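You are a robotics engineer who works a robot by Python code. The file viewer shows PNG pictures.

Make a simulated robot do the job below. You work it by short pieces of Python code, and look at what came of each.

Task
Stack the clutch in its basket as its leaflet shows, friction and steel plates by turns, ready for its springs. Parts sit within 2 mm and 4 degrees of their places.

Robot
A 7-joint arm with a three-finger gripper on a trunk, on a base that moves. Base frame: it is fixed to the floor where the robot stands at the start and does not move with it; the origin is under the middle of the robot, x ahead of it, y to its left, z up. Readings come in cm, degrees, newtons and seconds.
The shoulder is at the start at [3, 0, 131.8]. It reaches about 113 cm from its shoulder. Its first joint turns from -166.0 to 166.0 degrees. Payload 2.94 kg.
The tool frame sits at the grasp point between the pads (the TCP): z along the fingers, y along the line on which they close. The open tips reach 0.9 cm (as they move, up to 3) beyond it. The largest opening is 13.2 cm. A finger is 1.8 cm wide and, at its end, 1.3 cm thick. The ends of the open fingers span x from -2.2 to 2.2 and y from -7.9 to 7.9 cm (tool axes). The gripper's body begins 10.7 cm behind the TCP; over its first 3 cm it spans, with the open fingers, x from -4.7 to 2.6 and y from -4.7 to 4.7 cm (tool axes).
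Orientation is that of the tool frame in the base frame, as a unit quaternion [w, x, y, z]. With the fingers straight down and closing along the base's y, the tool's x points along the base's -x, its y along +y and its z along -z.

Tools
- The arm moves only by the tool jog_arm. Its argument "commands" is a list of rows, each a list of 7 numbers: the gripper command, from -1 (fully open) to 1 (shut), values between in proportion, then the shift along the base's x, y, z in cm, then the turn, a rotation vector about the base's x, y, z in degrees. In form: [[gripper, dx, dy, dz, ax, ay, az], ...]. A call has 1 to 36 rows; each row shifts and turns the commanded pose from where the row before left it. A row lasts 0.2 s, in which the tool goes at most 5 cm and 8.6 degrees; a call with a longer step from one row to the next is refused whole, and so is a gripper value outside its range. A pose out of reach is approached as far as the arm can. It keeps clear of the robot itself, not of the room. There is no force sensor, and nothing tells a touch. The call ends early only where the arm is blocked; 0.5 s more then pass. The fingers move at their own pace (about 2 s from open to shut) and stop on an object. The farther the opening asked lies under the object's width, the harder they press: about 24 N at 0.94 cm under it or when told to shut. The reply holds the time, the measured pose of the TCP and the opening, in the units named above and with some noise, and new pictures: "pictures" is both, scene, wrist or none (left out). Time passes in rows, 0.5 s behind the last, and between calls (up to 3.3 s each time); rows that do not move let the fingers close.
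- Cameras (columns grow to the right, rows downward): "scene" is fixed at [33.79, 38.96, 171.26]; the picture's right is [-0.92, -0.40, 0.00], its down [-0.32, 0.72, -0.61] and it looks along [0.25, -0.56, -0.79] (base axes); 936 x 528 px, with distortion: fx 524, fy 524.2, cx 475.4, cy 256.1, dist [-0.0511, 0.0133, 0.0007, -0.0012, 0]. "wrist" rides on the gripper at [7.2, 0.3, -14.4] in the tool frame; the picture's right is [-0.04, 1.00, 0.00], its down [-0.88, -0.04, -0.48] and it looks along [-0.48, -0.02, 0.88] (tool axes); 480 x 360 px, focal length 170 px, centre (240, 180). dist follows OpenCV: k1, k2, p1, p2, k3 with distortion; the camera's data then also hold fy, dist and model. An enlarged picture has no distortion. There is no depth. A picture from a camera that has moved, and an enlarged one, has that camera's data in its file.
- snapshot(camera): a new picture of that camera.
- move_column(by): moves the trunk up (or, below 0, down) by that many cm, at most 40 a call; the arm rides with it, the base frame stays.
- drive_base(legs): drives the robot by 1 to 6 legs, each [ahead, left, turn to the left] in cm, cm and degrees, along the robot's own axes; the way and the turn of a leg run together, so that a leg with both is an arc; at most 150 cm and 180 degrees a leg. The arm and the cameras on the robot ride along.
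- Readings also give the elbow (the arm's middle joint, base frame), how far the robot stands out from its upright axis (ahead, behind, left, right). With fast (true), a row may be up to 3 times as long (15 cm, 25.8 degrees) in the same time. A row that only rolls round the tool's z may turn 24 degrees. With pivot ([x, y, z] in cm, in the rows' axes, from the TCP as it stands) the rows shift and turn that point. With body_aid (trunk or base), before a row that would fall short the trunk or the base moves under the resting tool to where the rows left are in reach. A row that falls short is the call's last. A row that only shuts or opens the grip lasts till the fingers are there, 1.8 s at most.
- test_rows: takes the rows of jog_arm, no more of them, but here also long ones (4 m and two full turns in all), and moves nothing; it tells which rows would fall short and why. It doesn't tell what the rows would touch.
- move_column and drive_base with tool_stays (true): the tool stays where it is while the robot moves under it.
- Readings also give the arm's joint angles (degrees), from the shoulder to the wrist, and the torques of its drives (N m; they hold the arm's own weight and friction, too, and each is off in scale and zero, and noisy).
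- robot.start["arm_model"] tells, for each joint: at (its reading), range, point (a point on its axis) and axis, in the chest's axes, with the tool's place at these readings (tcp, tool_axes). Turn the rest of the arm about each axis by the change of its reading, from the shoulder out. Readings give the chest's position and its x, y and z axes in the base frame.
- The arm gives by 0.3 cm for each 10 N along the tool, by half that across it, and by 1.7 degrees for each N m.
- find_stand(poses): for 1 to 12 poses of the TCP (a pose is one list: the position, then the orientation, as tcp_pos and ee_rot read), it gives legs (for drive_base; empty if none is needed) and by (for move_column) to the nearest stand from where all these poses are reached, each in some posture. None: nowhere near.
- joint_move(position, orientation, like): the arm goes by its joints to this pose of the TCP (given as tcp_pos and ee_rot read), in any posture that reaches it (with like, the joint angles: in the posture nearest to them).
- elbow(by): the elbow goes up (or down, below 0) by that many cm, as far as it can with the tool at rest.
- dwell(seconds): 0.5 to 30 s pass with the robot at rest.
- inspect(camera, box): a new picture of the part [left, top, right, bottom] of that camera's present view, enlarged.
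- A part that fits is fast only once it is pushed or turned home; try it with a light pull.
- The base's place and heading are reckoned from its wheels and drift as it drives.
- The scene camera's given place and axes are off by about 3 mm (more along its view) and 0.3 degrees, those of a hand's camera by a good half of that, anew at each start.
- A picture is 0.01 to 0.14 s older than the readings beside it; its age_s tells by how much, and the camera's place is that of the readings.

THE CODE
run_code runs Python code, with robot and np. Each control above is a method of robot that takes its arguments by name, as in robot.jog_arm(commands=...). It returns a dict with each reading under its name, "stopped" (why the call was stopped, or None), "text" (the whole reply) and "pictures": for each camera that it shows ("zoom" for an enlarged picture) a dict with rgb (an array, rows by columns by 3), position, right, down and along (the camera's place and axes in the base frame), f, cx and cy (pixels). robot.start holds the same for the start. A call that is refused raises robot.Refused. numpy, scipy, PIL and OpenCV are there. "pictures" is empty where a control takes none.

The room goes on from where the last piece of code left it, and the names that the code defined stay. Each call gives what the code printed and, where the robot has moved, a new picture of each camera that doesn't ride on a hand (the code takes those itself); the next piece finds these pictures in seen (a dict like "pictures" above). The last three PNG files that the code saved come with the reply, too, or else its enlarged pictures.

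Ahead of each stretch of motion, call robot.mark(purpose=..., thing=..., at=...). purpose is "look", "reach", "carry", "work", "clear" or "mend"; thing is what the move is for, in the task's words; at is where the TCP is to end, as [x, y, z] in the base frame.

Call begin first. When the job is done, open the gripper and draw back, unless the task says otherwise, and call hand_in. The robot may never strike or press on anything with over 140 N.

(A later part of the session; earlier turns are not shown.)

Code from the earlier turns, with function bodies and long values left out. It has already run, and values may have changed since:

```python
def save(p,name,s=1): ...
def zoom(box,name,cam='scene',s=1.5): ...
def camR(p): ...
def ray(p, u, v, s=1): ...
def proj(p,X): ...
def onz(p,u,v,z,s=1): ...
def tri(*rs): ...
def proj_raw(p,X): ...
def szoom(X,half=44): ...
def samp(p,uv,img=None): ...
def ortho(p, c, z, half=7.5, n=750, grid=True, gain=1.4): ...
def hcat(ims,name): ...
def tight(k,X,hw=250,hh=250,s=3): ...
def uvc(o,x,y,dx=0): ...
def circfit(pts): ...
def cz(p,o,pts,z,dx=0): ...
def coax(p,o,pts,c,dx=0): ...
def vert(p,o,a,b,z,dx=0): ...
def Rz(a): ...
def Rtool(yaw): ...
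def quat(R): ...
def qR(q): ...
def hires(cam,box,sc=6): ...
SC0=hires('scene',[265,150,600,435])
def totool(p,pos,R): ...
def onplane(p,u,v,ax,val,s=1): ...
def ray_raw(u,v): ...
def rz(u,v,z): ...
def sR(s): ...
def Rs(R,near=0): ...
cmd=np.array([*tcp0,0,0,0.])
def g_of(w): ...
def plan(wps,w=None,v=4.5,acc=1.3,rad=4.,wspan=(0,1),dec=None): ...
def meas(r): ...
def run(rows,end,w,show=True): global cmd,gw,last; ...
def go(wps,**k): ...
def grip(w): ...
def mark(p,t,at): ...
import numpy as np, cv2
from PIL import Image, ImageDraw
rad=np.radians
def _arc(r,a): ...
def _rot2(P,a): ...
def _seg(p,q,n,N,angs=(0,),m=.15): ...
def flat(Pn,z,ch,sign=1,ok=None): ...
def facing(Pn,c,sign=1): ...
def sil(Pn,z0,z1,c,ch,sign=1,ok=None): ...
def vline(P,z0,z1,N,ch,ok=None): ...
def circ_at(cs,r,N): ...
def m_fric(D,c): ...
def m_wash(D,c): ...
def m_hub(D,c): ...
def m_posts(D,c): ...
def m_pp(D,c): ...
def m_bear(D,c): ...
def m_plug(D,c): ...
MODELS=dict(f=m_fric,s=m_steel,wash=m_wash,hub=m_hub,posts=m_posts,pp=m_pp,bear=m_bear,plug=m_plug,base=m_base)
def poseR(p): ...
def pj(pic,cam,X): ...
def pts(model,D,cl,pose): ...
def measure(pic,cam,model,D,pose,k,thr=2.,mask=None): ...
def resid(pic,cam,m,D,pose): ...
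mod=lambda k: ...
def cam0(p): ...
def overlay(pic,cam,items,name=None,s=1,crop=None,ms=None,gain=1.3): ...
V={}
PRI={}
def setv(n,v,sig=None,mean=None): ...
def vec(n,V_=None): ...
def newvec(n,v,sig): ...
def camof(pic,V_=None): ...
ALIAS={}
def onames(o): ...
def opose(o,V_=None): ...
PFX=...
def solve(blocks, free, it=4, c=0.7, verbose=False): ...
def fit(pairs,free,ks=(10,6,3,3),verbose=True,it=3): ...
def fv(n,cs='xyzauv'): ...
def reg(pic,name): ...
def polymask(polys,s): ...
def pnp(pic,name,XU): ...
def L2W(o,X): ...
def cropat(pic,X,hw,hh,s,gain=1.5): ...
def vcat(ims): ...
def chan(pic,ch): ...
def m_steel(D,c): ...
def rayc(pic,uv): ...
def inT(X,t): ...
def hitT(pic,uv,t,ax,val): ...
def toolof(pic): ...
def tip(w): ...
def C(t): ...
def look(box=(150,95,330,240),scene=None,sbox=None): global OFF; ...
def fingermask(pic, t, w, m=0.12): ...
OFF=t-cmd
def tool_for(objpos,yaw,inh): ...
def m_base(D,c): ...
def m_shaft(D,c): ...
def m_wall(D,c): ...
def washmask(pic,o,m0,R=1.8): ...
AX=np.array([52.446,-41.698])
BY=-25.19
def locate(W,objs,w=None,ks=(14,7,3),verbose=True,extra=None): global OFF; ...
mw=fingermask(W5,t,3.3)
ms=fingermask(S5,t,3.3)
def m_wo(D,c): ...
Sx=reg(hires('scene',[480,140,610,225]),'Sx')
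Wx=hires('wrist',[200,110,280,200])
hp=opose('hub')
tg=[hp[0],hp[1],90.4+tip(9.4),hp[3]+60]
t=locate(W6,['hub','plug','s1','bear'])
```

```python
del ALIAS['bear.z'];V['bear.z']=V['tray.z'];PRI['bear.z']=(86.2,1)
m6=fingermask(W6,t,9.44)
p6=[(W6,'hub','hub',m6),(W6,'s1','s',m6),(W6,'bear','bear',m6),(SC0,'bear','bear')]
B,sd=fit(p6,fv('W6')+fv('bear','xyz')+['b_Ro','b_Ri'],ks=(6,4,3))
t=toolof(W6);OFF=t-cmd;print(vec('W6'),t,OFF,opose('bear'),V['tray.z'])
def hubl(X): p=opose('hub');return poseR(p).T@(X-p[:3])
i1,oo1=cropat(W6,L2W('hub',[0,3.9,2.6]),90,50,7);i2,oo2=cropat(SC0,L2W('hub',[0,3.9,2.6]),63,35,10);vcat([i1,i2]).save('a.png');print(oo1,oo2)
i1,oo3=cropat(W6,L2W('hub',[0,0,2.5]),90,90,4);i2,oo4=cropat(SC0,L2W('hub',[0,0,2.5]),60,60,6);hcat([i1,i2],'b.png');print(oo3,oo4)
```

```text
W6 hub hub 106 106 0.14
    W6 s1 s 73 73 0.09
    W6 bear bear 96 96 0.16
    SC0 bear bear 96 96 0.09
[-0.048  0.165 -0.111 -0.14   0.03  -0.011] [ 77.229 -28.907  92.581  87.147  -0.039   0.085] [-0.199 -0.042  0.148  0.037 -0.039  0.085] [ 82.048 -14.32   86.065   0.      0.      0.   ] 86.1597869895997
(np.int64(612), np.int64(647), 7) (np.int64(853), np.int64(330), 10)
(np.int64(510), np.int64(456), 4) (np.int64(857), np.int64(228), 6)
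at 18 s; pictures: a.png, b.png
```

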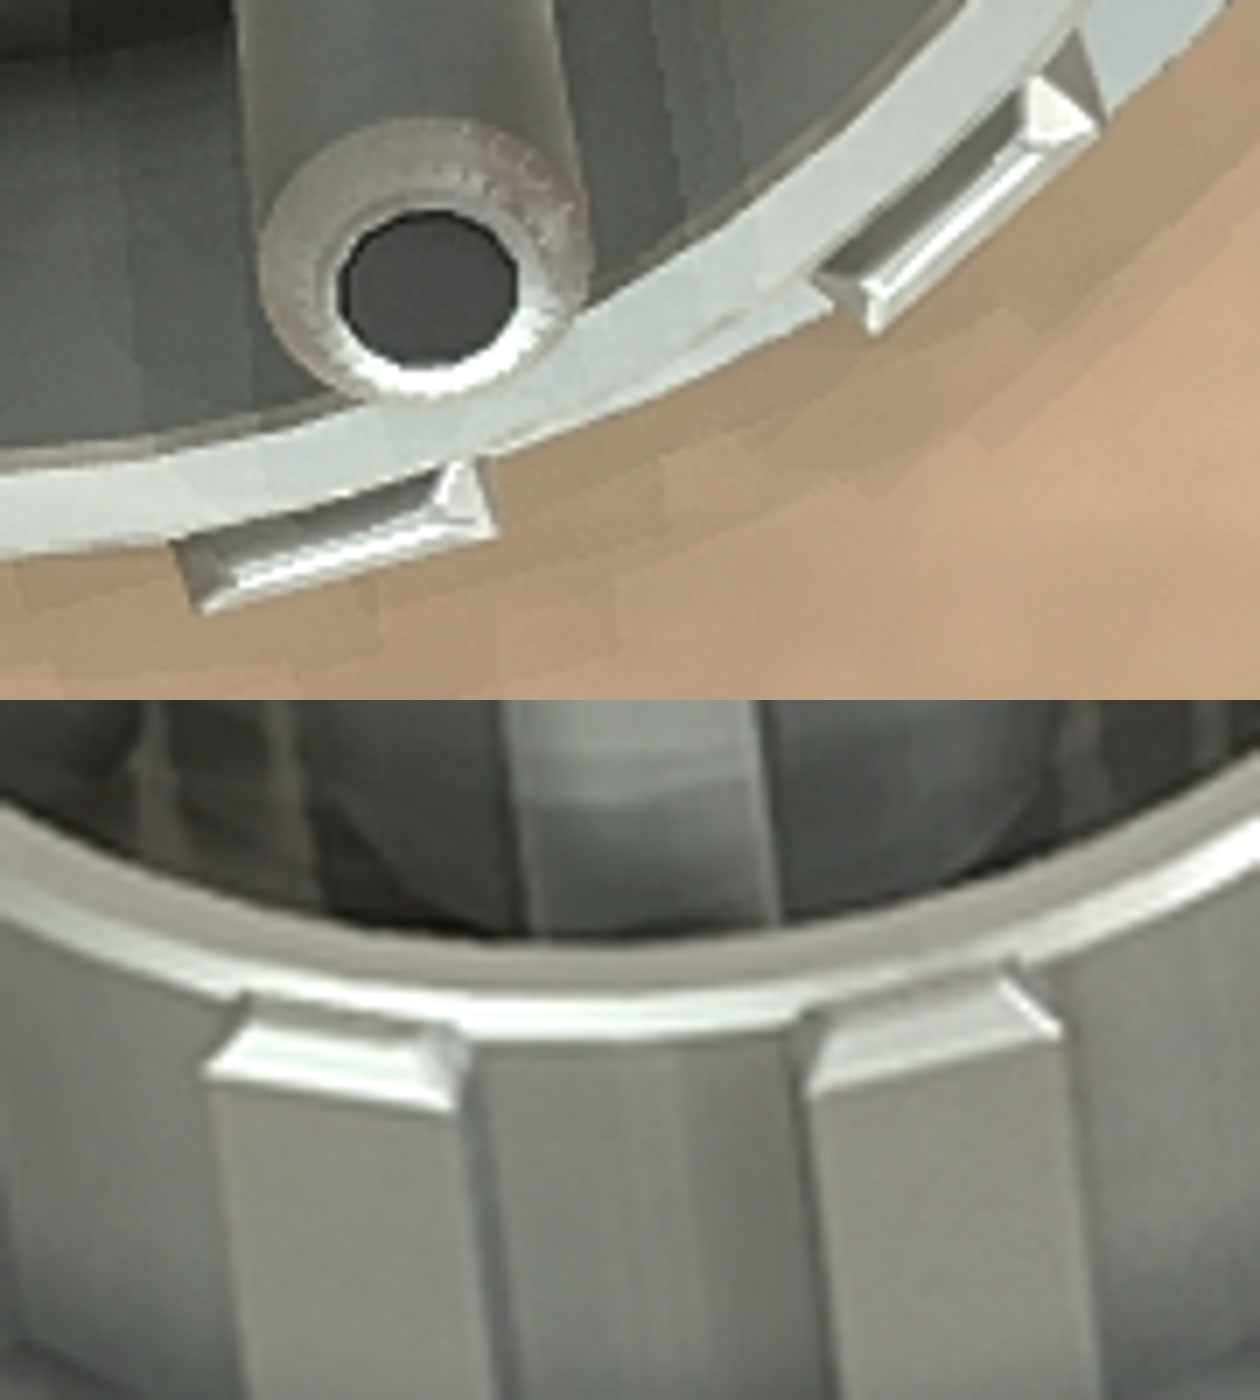

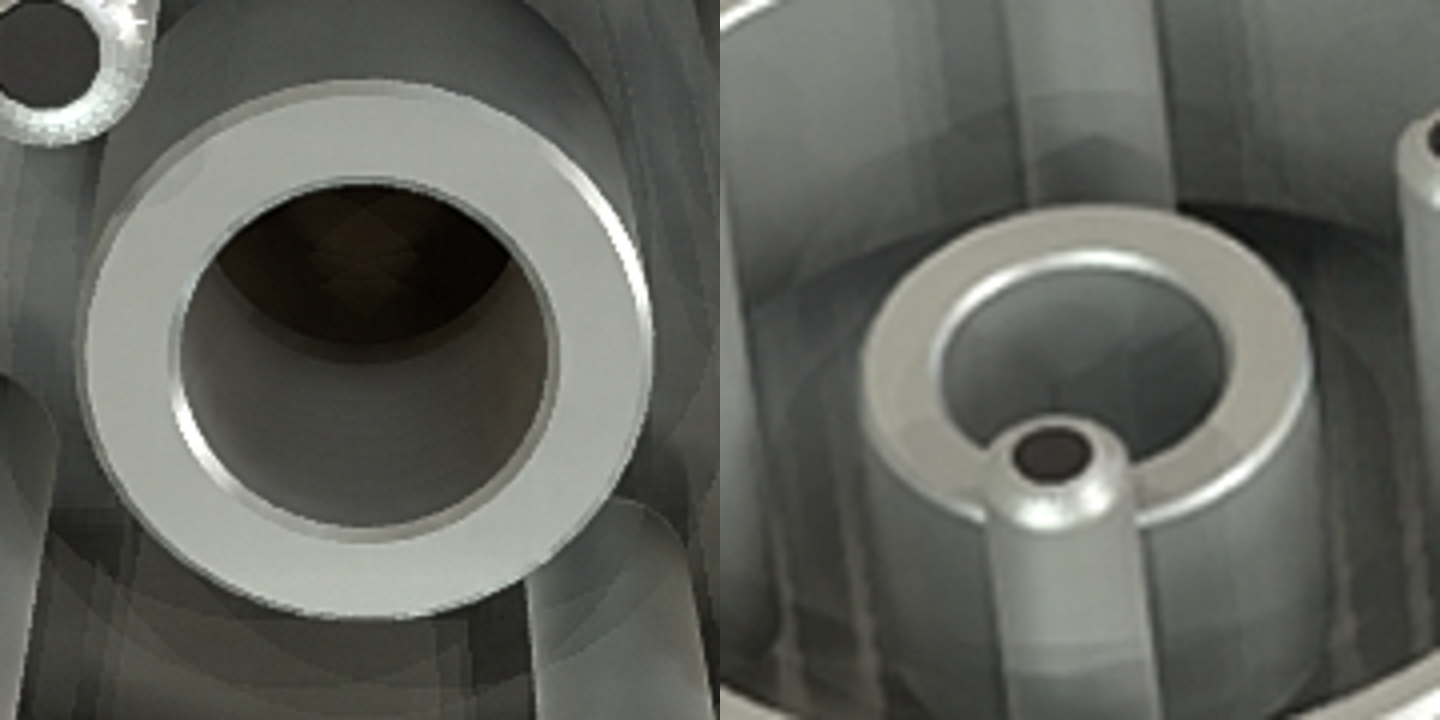

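```python
for n,a,b in (('c1',(203,613),(207,1075)),('c2',(497,537),(452,1111)),('c3',(875,334),(812,1097)),('c4',(1102,127),(1062,1035)),('ridge',(437,510),(432,1050))):
    X,e=tri(rayc(W6,uvc(oo1,*a)),rayc(SC0,uvc(oo2,b[0],b[1]-700)));L=hubl(X);print(n,L,np.hypot(*L[:2]).round(3),np.degrees(np.arctan2(L[1],L[0])).round(2),e)
X,e=tri(rayc(W6,uvc(oo3,365,360)),rayc(SC0,uvc(oo4,1085,368,720)));print('boss top',hubl(X),e)
def onzc(pic,uv,z): o,d=rayc(pic,uv);return o+d*(z-o[2])/d[2]
print('bore',circfit([onzc(W6,uvc(oo3,*a),X[2]-.05) for a in[(182,355),(365,186),(548,355),(365,527)]]))
print('drum top',[np.hypot(*hubl(onzc(W6,uvc(oo1,*a),86.16+2.8))[:2]) for a in[(0,478),(0,555),(800,180),(860,235)]])
```

```text
c1 [1.528 3.963 2.642] 4.248 68.92 [0.006, 0.006]
c2 [0.645 4.201 2.655] 4.25 81.27 [0.006, 0.006]
c3 [-0.644  4.2    2.648] 4.249 98.72 [0.008, 0.008]
c4 [-1.537  3.949  2.647] 4.237 111.27 [0.012, 0.012]
ridge [0.719 3.976 2.74 ] 4.04 79.75 [0.013, 0.013]
boss top [-0.009 -0.     2.465] [0.002, 0.002]
bore (array([ 77.202, -28.786]), np.float64(0.8810200069707725), np.float64(0.0014803482036897142))
drum top [np.float64(3.603267505777001), np.float64(3.869176616446368), np.float64(3.622260411364555), np.float64(3.8807966573836503)]
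at 18 s; pictures: none, as the robot has not moved
```

```python
OFF[3:]=0
tg=[hp[0],hp[1],88.16+tip(8.35),87.11]
mark('reach','hub',tg)
go([C(tg)],acc=.7,dec=.5)
grip(7.6)
W,S,t=look((150,80,330,250))
newvec('hubG',opose('hub'),[1,1,1,3,2,2])
mw=fingermask(W,t,W['w']);ms=fingermask(S,t,W['w'])
fit([(W,'s1','s',mw),(W,'bear','bear',mw),(W,'hubG','hub',mw),(S,'hubG','hub',ms)],fv(W['name']),ks=(14,7),verbose=False)
B,sd=fit([(W,'s1','s',mw),(W,'bear','bear',mw),(W,'hubG','hub',mw),(S,'hubG','hub',ms)],fv(W['name'])+fv('hubG'),ks=(7,4,3))
t=toolof(W);OFF=t-cmd;print(t,OFF,opose('hubG'),inT(opose('hubG')[:3],t))
hcat([overlay(W,camof(W),[('hub',opose('hubG'))],s=.8),overlay(S,camof(S),[('hub',opose('hubG'))],s=2,crop=[280,230,660,600])],'a.png')
```

```text
4 rows; cmd [ 77.405 -28.761  90.436  87.11    0.      0.   ] meas [ 77.28  -28.67   90.59   87.083   0.004   0.162] w 9.44 t 18.9 
  q [21.3, 66.8, 15.4, 44.7, 0.0, 52.9, -108.4] chest [0.97, -0.23, 131.59]
1 rows; cmd [ 77.405 -28.761  90.436  87.11    0.      0.   ] meas [ 77.37  -28.77   90.56   87.083   0.004   0.162] w 8.38 t 20.4 
  q [21.3, 67.1, 15.2, 44.4, 0.0, 53.1, -108.4] chest [0.95, -0.23, 131.59]
W7 tool [ 77.188 -28.88   90.427  87.143  -0.019   0.139] read-tool [ 0.182  0.11   0.133 -0.059  0.023  0.023] off [-0.217 -0.119 -0.009  0.033 -0.019  0.139]
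    W7 s1 s 46 46 0.09
    W7 bear bear 36 36 0.17
    W7 hubG hub 87 87 0.17
    S7 hubG hub 87 84 0.13
[ 77.141 -28.788  90.582  87.111   0.041   0.122] [-0.264 -0.027  0.146  0.001  0.041  0.122] [ 77.145 -28.772  86.156  27.078   0.057  -0.057] [-0.014 -0.013  4.426]
at 20 s; pictures: scene, a.png
```

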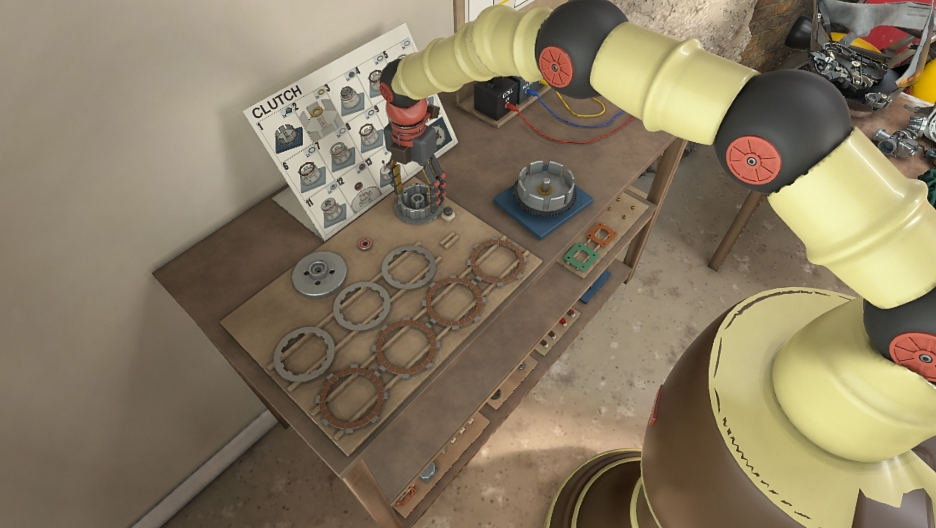

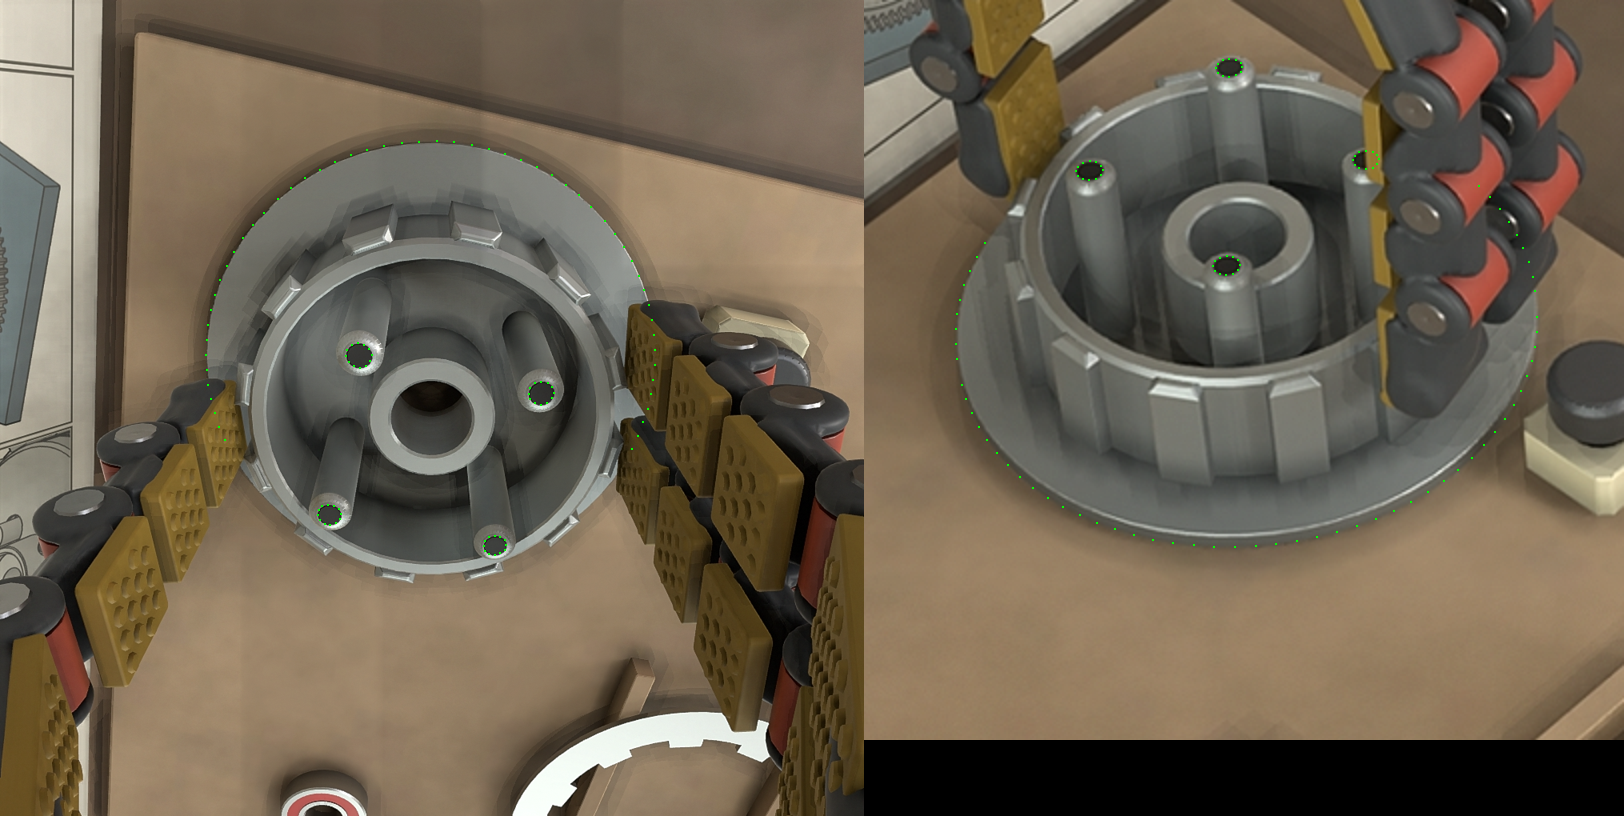

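```python
inh=inT(opose('hubG')[:3],t);dyaw=t[3]-opose('hubG')[3]
OFFB=np.array([-.24,.02,.17,.17,0,0]);OFF=OFFB.copy()
tg=tool_for([*AX,93.1],BY+45+dyaw,inh);print(tg)
pl=plan([cmd+[0,0,8.5,0,0,0],C([tg[0],tg[1],100.5,tg[3]]),C(tg)],rad=[5,2.5],dec=.9,acc=1.0,v=4)
print(robot.test_rows(commands=pl[0])['text'])
mark('carry','hub',[tg[0],tg[1],95.2]);run(*pl)
def held(name,model,pose0,statics=('base',),sig=(1,1,1,3,2,2),cs='xyzauv',extra=None,ks=(12,7,4,3)):
    global OFF
    newvec(name,pose0,sig)
    mw=fingermask(W,toolof(W),W['w']);ms=fingermask(S,toolof(W),W['w'])
    fit([(W,name,model,mw),(S,name,model,ms)],fv(name,cs),ks=ks,verbose=False)
def look2(box=(130,50,350,250)):
    global W,S,t
    W,S,t=look(box,scene=[52.5,-41.7,92.5],sbox=[472,140,622,226]);return W,S,t
look2();t=locate(W,['base','f1'])
newvec('hubH',np.r_[t[:3]+sR(t)@inh,t[3]-dyaw,0,0],[1,1,1,3,2,2])
mw=fingermask(W,t,W['w']);ms=fingermask(S,t,W['w'])
def m_hubL(D,c):
    E=m_hub(D,c);E[1]['ch']='aL';return E
MODELS['hubL']=m_hubL;PFX['hubL']='h_'
B,sd=fit([(W,'hubH','posts',mw),(S,'hubH','posts',ms)],fv('hubH'),ks=(7,4,3));print(opose('hubH'),inT(opose('hubH')[:3],t),AX-opose('hubH')[:2])
hcat([overlay(W,camof(W),[('hub',opose('hubH')),('base',opose('base'))],s=.8),overlay(S,camof(S),[('hub',opose('hubH'))],s=2,crop=[230,20,660,480])],'a.png')
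```

```text
[ 52.431 -41.71   97.526  79.842]
every row is in reach
14 rows; cmd [ 52.671 -41.73   97.356  79.672   0.      0.   ] meas [ 52.61  -41.7    97.58   79.773  -0.161   0.014] w 8.38 t 23.7 
  q [40.2, 36.8, 29.6, 75.8, -0.1, 37.6, -119.8] chest [0.61, -0.38, 131.77]
W8 tool [ 52.57  -41.874  97.429  79.729  -0.063   0.151] read-tool [ 0.04   0.174  0.151  0.043 -0.098 -0.137] off [-0.101 -0.145  0.073  0.057 -0.063  0.151]
    W8 base base 97 97 0.05
    W8 f1 f 243 239 0.21
W8 [ 0.037  0.131 -0.004  0.002 -0.001 -0.034] tool [ 52.559 -41.754  97.495  79.699  -0.057   0.167] off [-0.112 -0.025  0.139  0.027 -0.057  0.167] read-tool [ 0.051  0.054  0.085  0.073 -0.105 -0.152]
    W8 hubH posts 48 48 0.15
    S8 hubH posts 48 48 0.15
[ 52.56  -41.745  93.06   19.67   -0.075   0.021] [-0.016 -0.012  4.434] [-0.114  0.047]
at 24 s; pictures: scene, a.png
```

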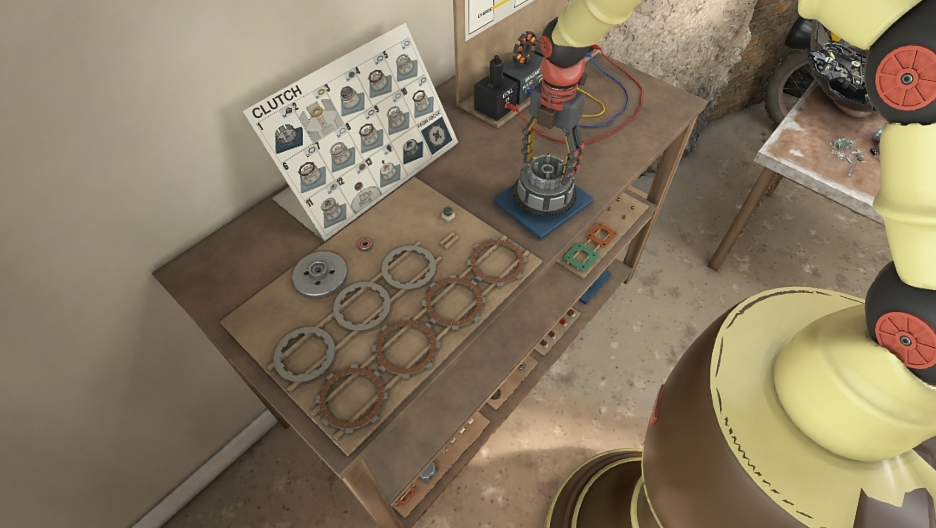

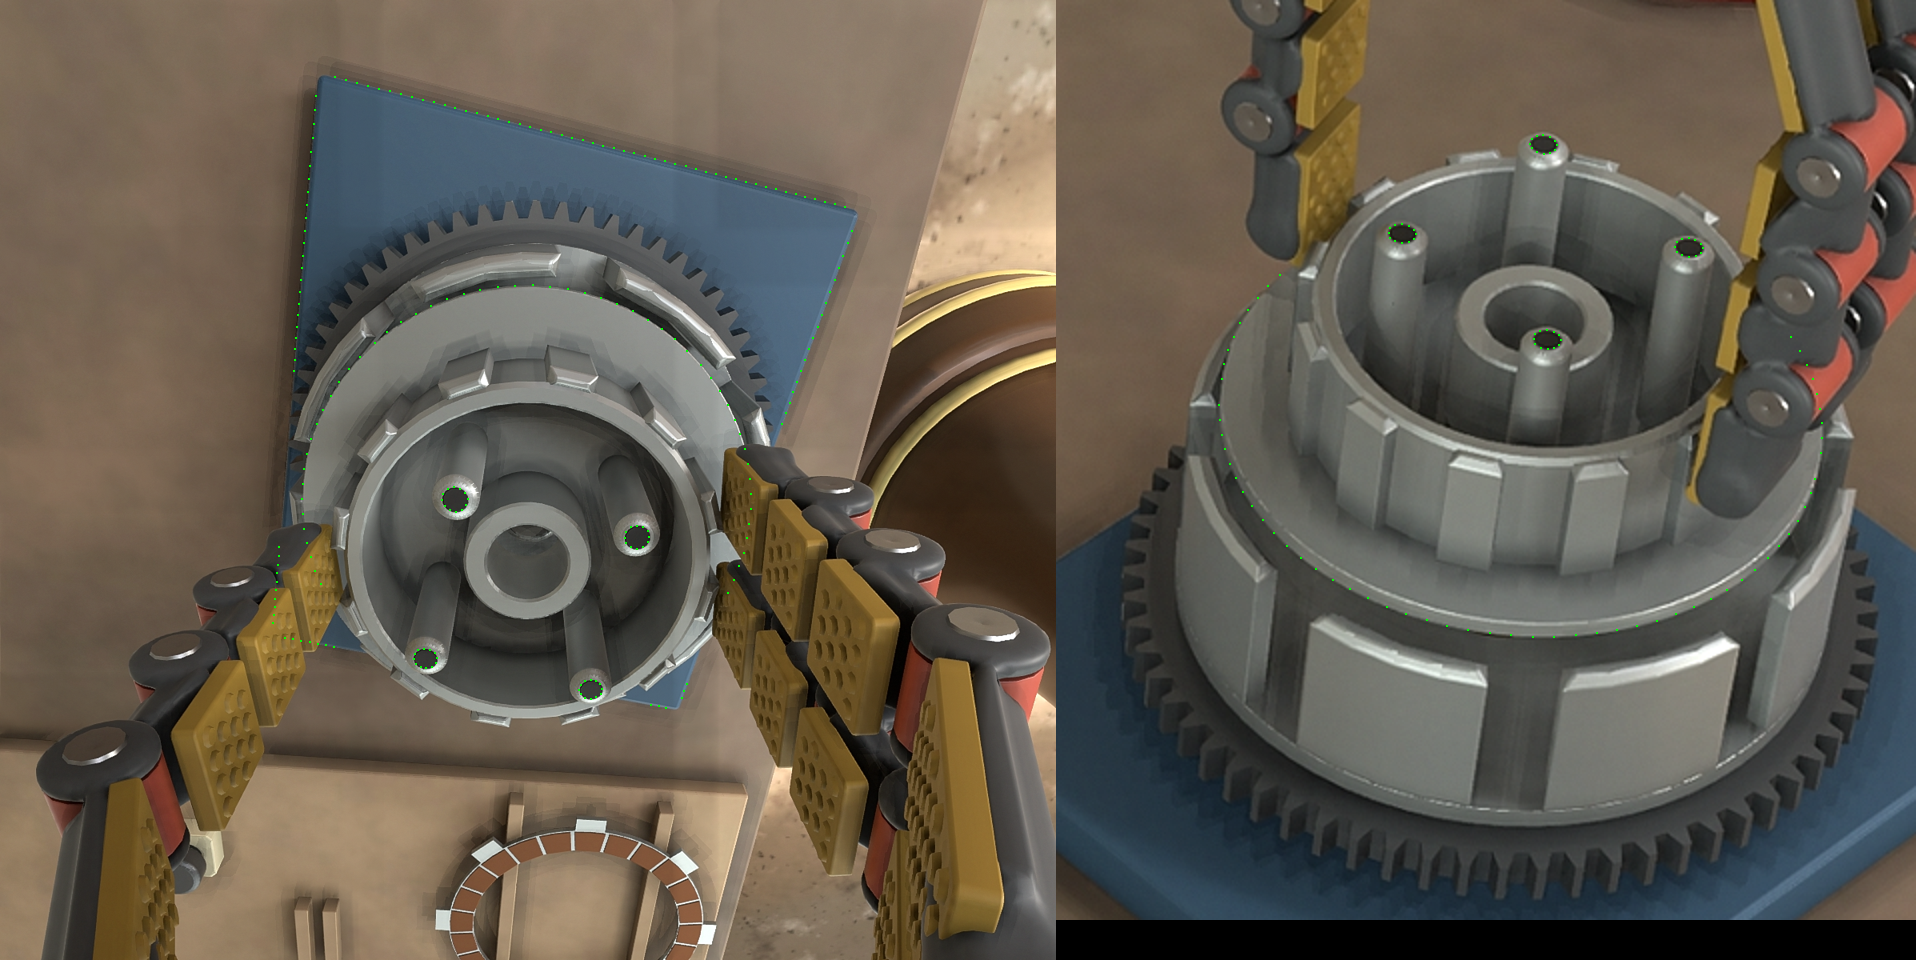

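```python
def status(name,model,pose0,ks=(7,4,3),cs='xyzauv',img=True,statics=('base','f1')):
    global t
    look2();t=locate(W,statics,verbose=False)
    newvec(name,pose0(t),[1,1,1,3,3,3])
    mw=fingermask(W,t,W['w']);ms=fingermask(S,t,W['w'])
    B,sd=fit([(W,name,model,mw),(S,name,model,ms)],fv(name,cs),ks=ks);p=opose(name)
    print(name,p,'in hand',inT(p[:3],t),round(t[3]-p[3],2),'to axis',AX-p[:2],'tips z',round(t[2]-tip(W['w']),3))
    if img: hcat([overlay(W,camof(W),[(model,p),('base',opose('base'))],s=.8),overlay(S,camof(S),[(model,p)],s=2,crop=[230,20,660,480])],'a.png')
    return p
inhand=lambda t:np.r_[t[:3]+sR(t)@inh,t[3]-dyaw,0,0]
go([cmd+[-.08,.03,-.55,.1,0,0]],acc=.4,dec=.3)
p=status('hubH','posts',inhand,img=False)
```

```text
3 rows; cmd [ 52.591 -41.7    96.806  79.772   0.      0.   ] meas [ 52.38  -41.75   96.99   79.773   0.014   0.161] w 8.38 t 24.5 
  q [40.3, 37.2, 29.8, 75.7, -0.1, 37.2, -119.9] chest [0.63, -0.4, 131.77]
W9 tool [ 52.342 -41.877  96.942  79.721   0.124   0.186] read-tool [ 0.038  0.127  0.048  0.052 -0.11  -0.025] off [-0.249 -0.178  0.136 -0.051  0.124  0.186]
W9 [-0.03   0.144  0.08  -0.099  0.015 -0.036] tool [ 52.406 -41.749  96.927  79.682   0.029   0.212] off [-0.184 -0.049  0.121 -0.09   0.029  0.212] read-tool [-0.026 -0.001  0.063  0.091 -0.015 -0.051]
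    W9 hubH posts 48 48 0.12
    S9 hubH posts 48 48 0.16
hubH [ 52.402 -41.758  92.524  19.64   -0.122   0.071] in hand [ 0.01  -0.013  4.403] 60.04 to axis [0.044 0.06 ] tips z 94.509
at 24 s; pictures: scene, 196_zoom.png, 197_zoom.png, 198_zoom.png
```

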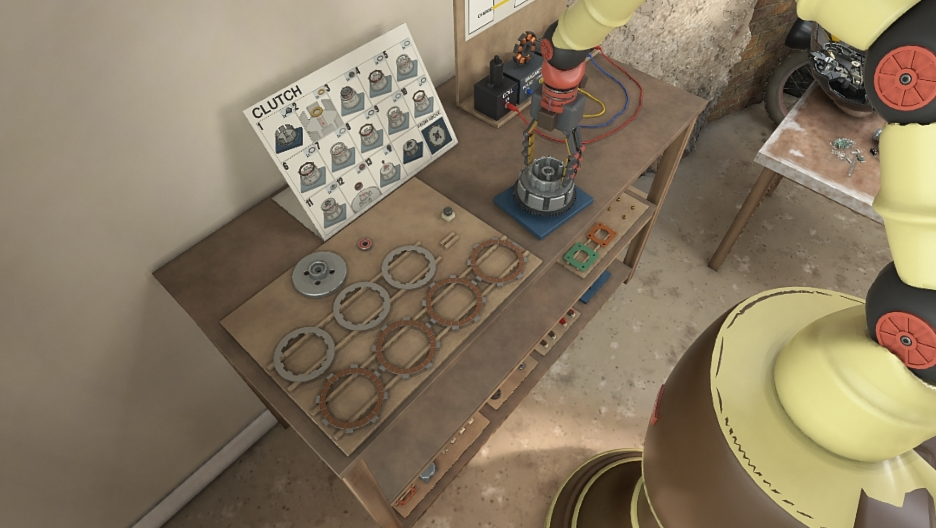

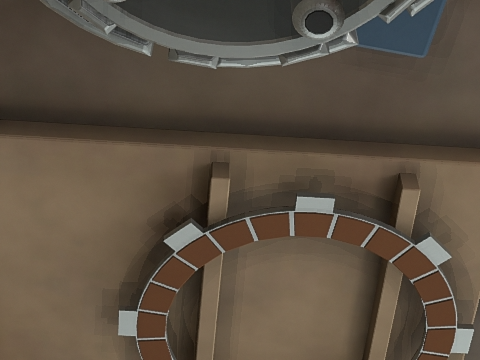

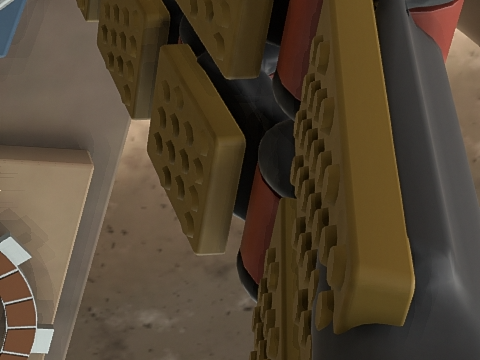

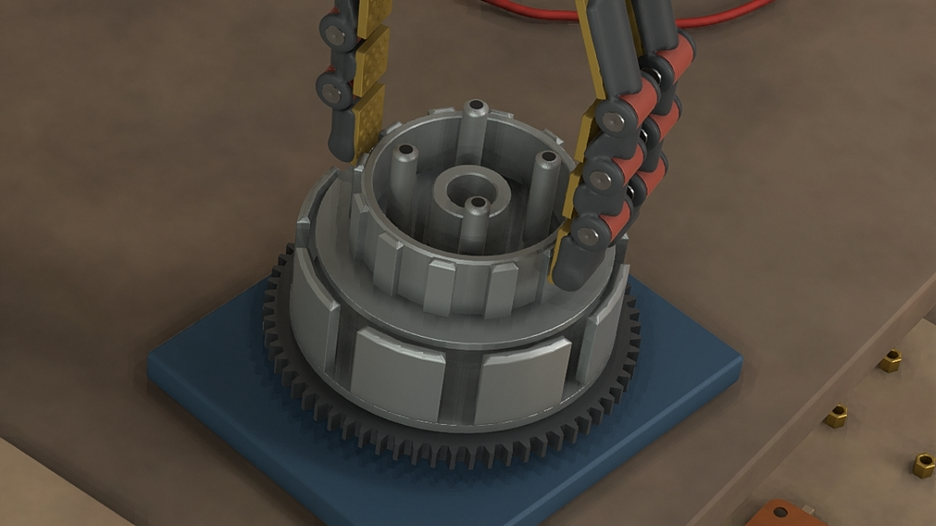

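```python
d=AX-p[:2]
go([cmd+[d[0],d[1],-.15,.1,0,0],cmd+[d[0]+.015,d[1]-.01,-1.75,.1,0,0]],v=.35,acc=.15,dec=.25,rad=.1)
p=status('hubH','posts',inhand,ks=(12,7,4,3))
```

```text
7 rows; cmd [ 52.65  -41.649  95.056  79.872   0.      0.   ] meas [ 52.57  -41.68   95.19   79.611  -0.073   0.088] w 8.38 t 26.0 
  q [40.2, 38.7, 30.2, 75.0, -0.1, 35.9, -119.7] chest [0.64, -0.41, 131.77]
W10 tool [ 52.39  -41.678  95.156  79.664   0.048   0.024] read-tool [ 0.18  -0.002  0.034 -0.053 -0.121  0.064] off [-0.26  -0.029  0.101 -0.208  0.048  0.024]
W10 [-0.063  0.078 -0.067 -0.065 -0.083 -0.034] tool [ 52.433 -41.667  95.244  79.674   0.004   0.125] off [-0.217 -0.017  0.188 -0.199  0.004  0.125] read-tool [ 0.137 -0.013 -0.054 -0.062 -0.077 -0.037]
    W10 hubH posts 48 48 0.14
    S10 hubH posts 48 48 0.18
hubH [ 52.436 -41.658  90.816  19.645  -0.038  -0.008] in hand [-0.011 -0.011  4.428] 60.03 to axis [ 0.01 -0.04] tips z 92.826
at 26 s; pictures: scene, a.png
```

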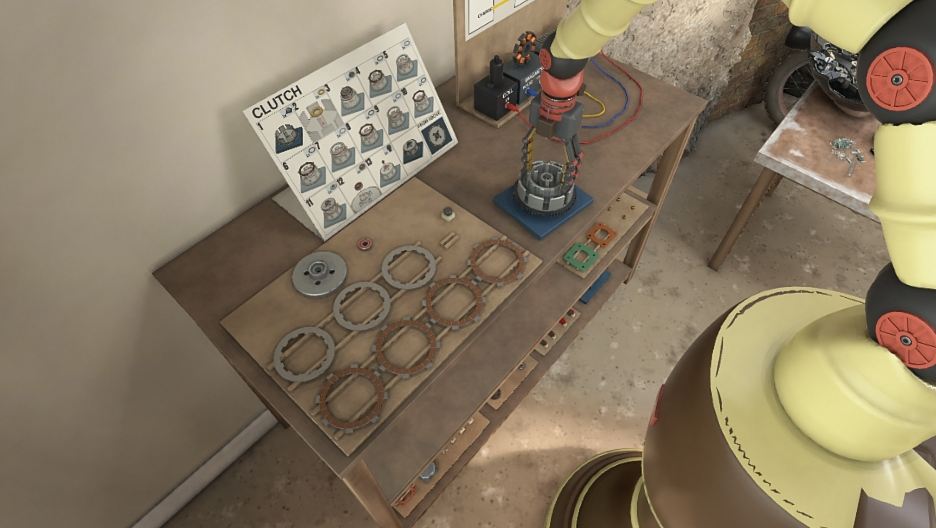

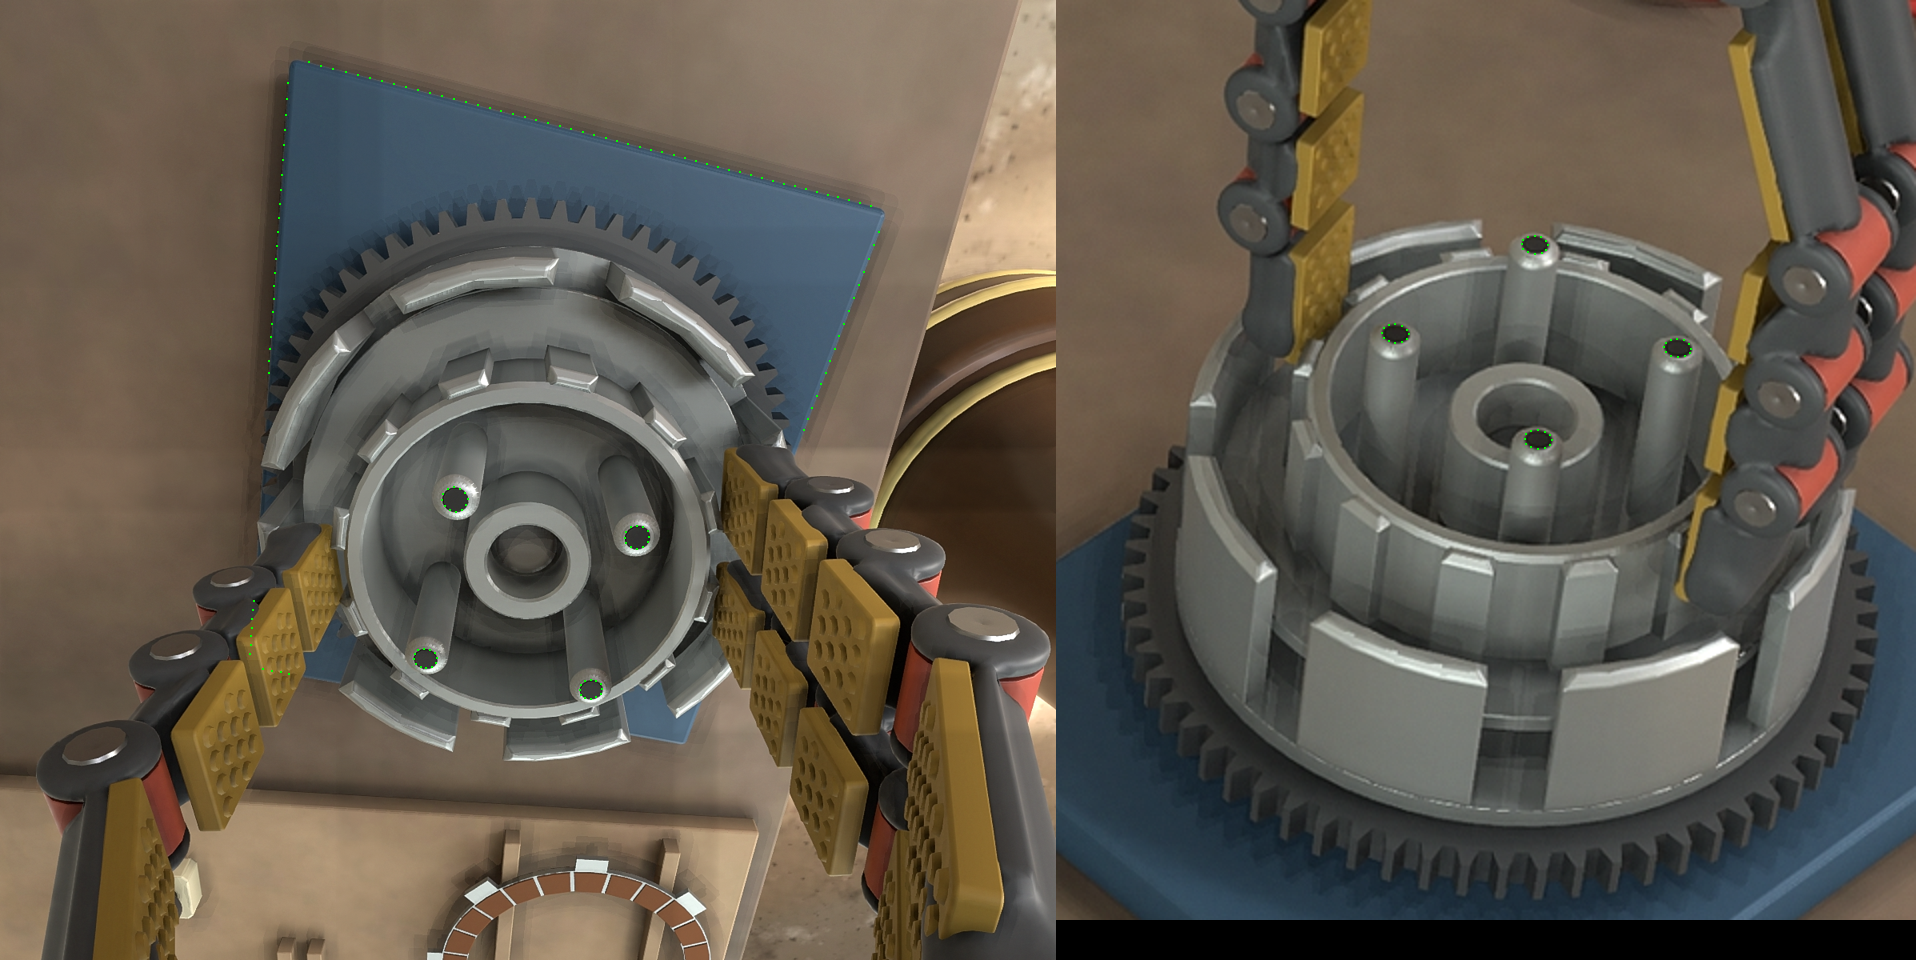

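```python
mark('clear','hub',t)
grip(9.2)
Sx=reg(hires('scene',[472,140,622,226]),'Sx');Wx=reg(hires('wrist',[130,50,350,250]),'Wx');locate(Wx,['base','f1'],verbose=False)
newvec('hubS',[*AX,89.57,19.65,0,0],[1,1,1,5,2,2]);tt=toolof(Wx)
B,sd=fit([(Wx,'hubS','posts',fingermask(Wx,tt,9.2)),(Sx,'hubS','posts',fingermask(Sx,tt,9.2))],fv('hubS','xyza'),ks=(10,6,3));print(opose('hubS'))
hcat([overlay(Wx,camof(Wx),[('posts',opose('hubS'))],s=.6),overlay(Sx,camof(Sx),[('posts',opose('hubS'))],s=1.5,crop=[230,20,660,480])],'a.png')
```

```text
1 rows; cmd [ 52.65  -41.649  95.056  79.872   0.      0.   ] meas [ 52.59  -41.69   95.18   79.611   0.015   0.161] w 9.18 t 27.0 
  q [40.2, 38.8, 30.2, 74.8, -0.1, 36.1, -119.8] chest [0.6, -0.38, 131.77]
Wx [-0.05   0.097 -0.036 -0.127 -0.051 -0.011] tool [ 52.451 -41.668  95.203  79.685  -0.015   0.147] off [-0.199 -0.019  0.147 -0.187 -0.015  0.147] read-tool [ 0.139 -0.022 -0.023 -0.074  0.03   0.015]
    Wx hubS posts 48 48 0.11
    Sx hubS posts 48 48 0.13
[ 52.456 -41.675  89.649  19.652   0.      0.   ]
at 27 s; pictures: scene, a.png
```

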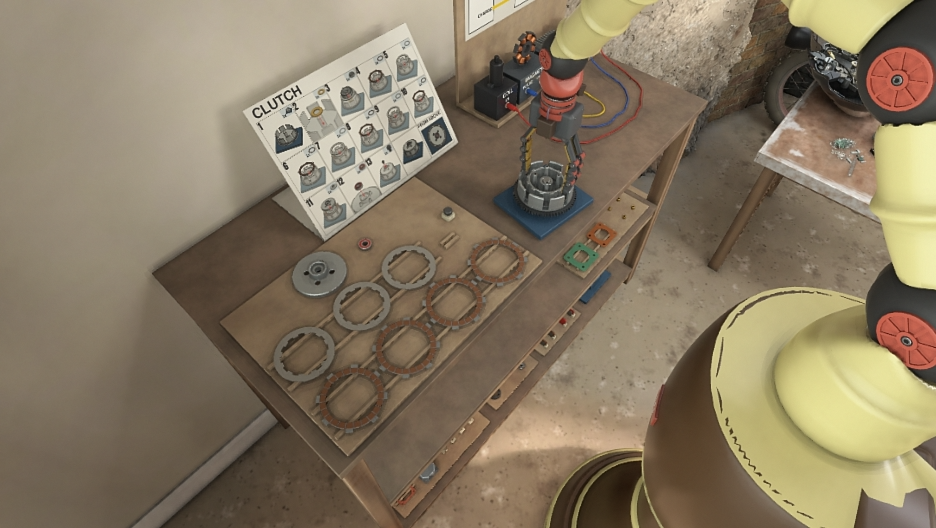

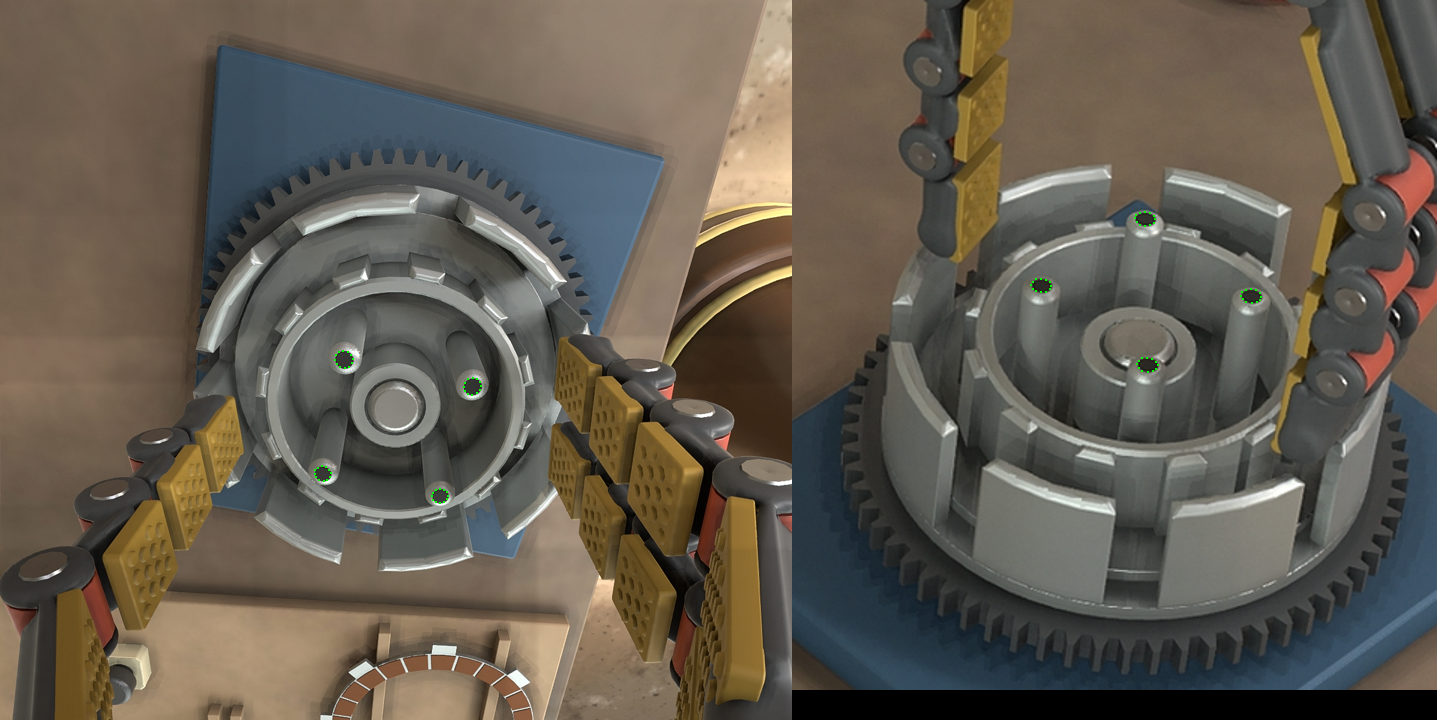

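```python
def fgrip(k,a):
    p=opose(k);yaw=p[3]+a;return np.r_[p[:2]+.185*np.array([np.cos(rad(yaw+90)),np.sin(rad(yaw+90))]),p[2]-.24+tip(11.15),yaw]
def pre(tg,thing,w,h=1.6,up=3,zc=None,rad_=(2.5,3.5)):
    global OFF
    OFF=np.array([-.22,-.01,.17,.05,0,0]);mark('reach',thing,tg)
    zc=cmd[2]+up if zc is None else zc
    pl=plan([[cmd[0],cmd[1],zc,cmd[3],0,0],C([tg[0],tg[1],max(zc-1.5,tg[2]+h+3),tg[3]]),C([tg[0],tg[1],tg[2]+h,tg[3]])],w=w,rad=rad_,wspan=(0.05,.7),dec=.9)
    tr=robot.test_rows(commands=pl[0])['text']
    if 'every row' not in tr: print(tr);return
    run(*pl)
tg=fgrip('f1',112.5);print(tg)
pre(tg,'first friction plate',12.0)
W,S,t=look((130,70,350,250));t=locate(W,['f1','f2','s1'])
hcat([overlay(W,camof(W),[('f',opose('f1'))],s=.8),Image.fromarray(S['rgb'])],'a.png')
```

```text
[ 54.974 -21.113  88.321  95.057]
11 rows; cmd [ 55.194 -21.103  89.751  95.007   0.      0.   ] meas [ 55.01  -21.14   89.93   95.19    0.169  -0.155] w 12.03 t 29.8 
  q [22.2, 34.1, 37.8, 84.2, 0.4, 23.7, -117.8] chest [0.56, -0.12, 131.69]
W11 tool [ 54.97  -21.13   89.925  95.289   0.185   0.064] read-tool [ 0.04  -0.01   0.005 -0.099 -0.015 -0.219] off [-0.225 -0.027  0.173  0.282  0.185  0.064]
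    W11 f1 f 413 410 0.21
    W11 f2 f 234 232 0.25
    W11 s1 s 12 12 0.06
W11 [ 0.123  0.073 -0.044 -0.099  0.181 -0.285] tool [ 54.895 -21.116  89.986  94.953   0.087   0.035] off [-0.3   -0.012  0.235 -0.055  0.087  0.035] read-tool [ 0.115 -0.024 -0.056  0.238  0.083 -0.189]
at 30 s; pictures: scene, a.png
```

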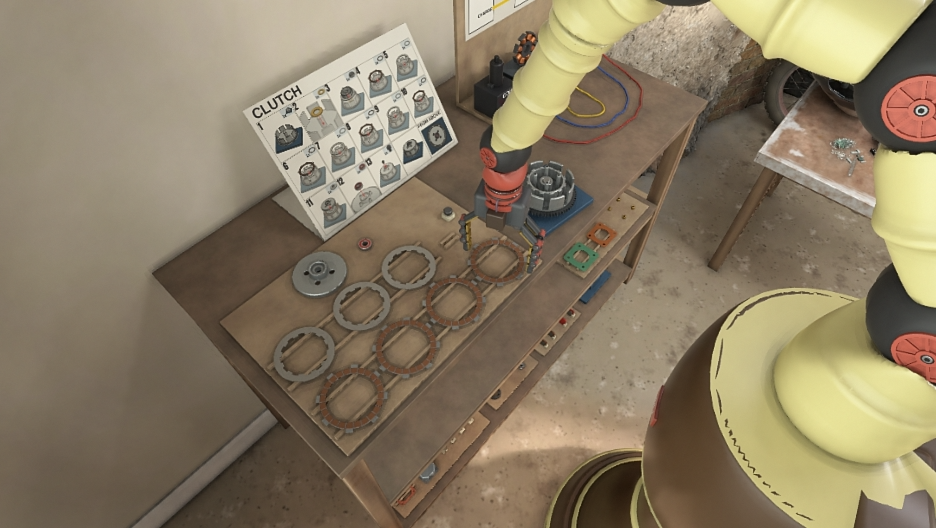

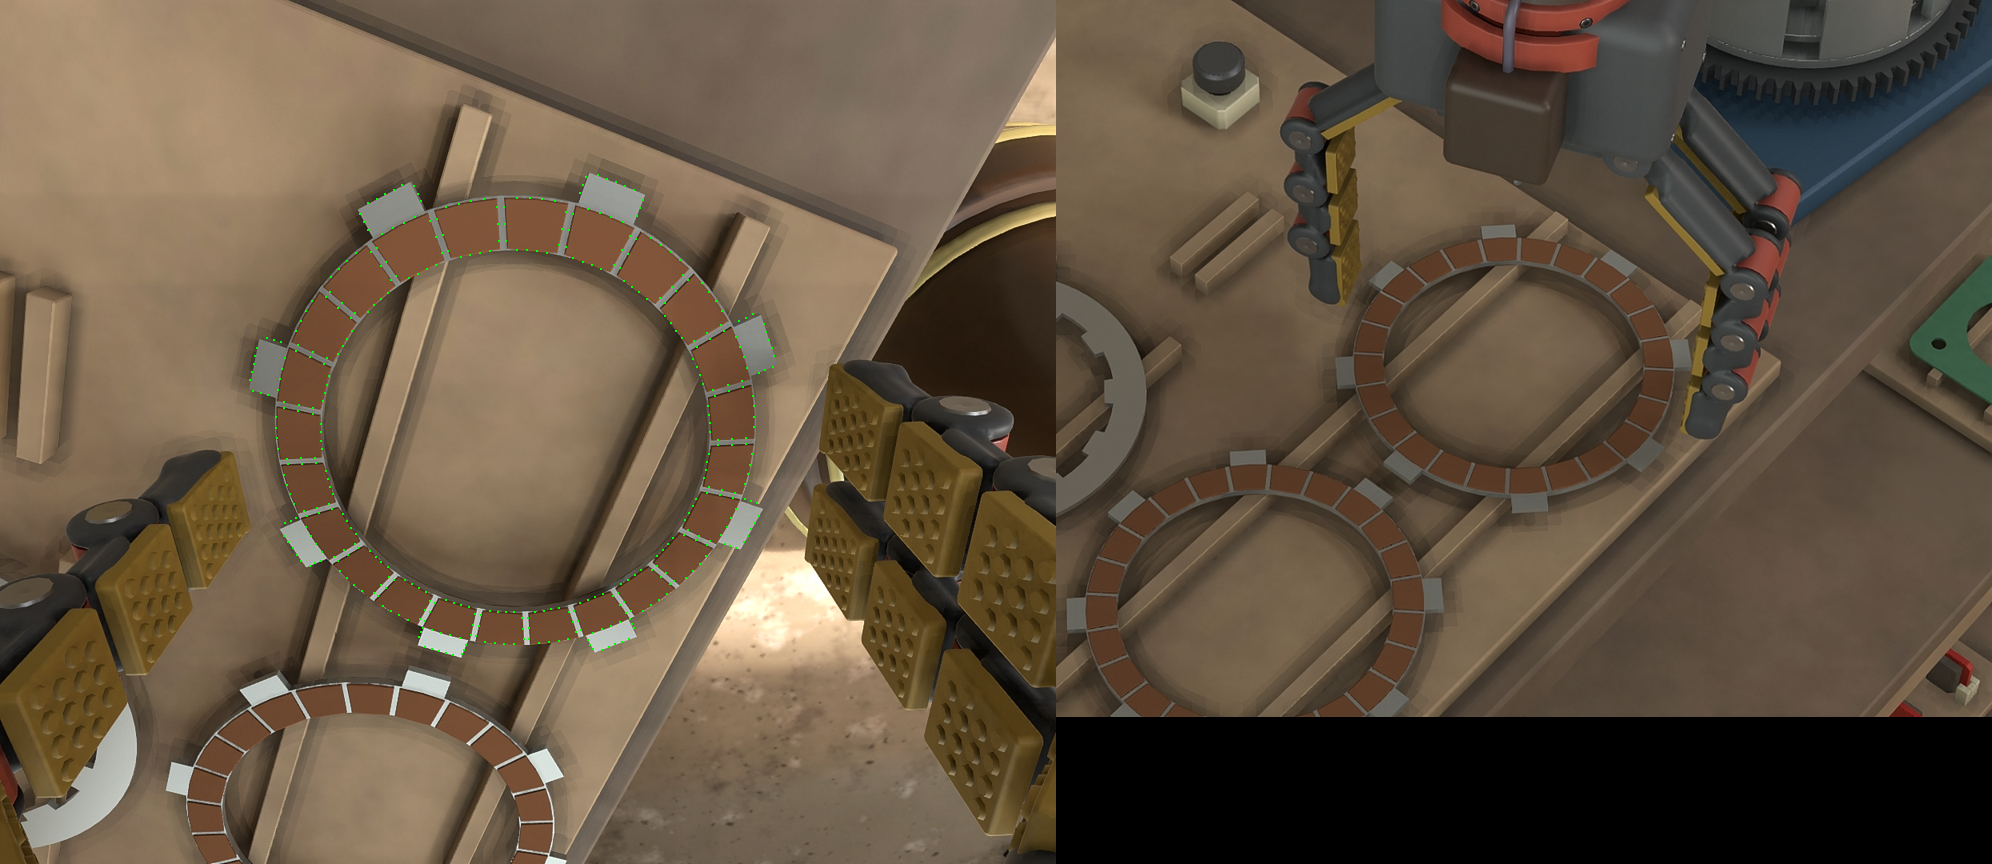

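```python
def tipcrops(W,S,t,w):
    ims=[];zt=tip(w)
    for pic,s,hw in((W,5,70),(S,8,44)):
        row=[]
        for sy in(-1,1):
            im,o=cropat(pic,t[:3]+sR(t)@np.array([0,sy*w/2,zt-.3]),hw,hw if sy<0 or pic is S else 110,s if sy<0 or pic is S else 3)
            d=ImageDraw.Draw(im)
            for x in([-.9,.9] if sy<0 else [-2.2,-.4,.4,2.2]):
                u,v=(pj(pic,camof(pic),(t[:3]+sR(t)@np.array([x,sy*w/2,zt]))[None])[0]-o[:2])*o[2];d.ellipse([u-3,v-3,u+3,v+3],fill=(255,0,0))
            row.append(im)
        o=Image.new('RGB',(1410,704));o.paste(row[0],(0,0));o.paste(row[1],(705,0));ims.append(o)
    return vcat(ims)
tipcrops(W,S,t,12.03).save('a.png')
```

```text
at 30 s; pictures: a.png
```

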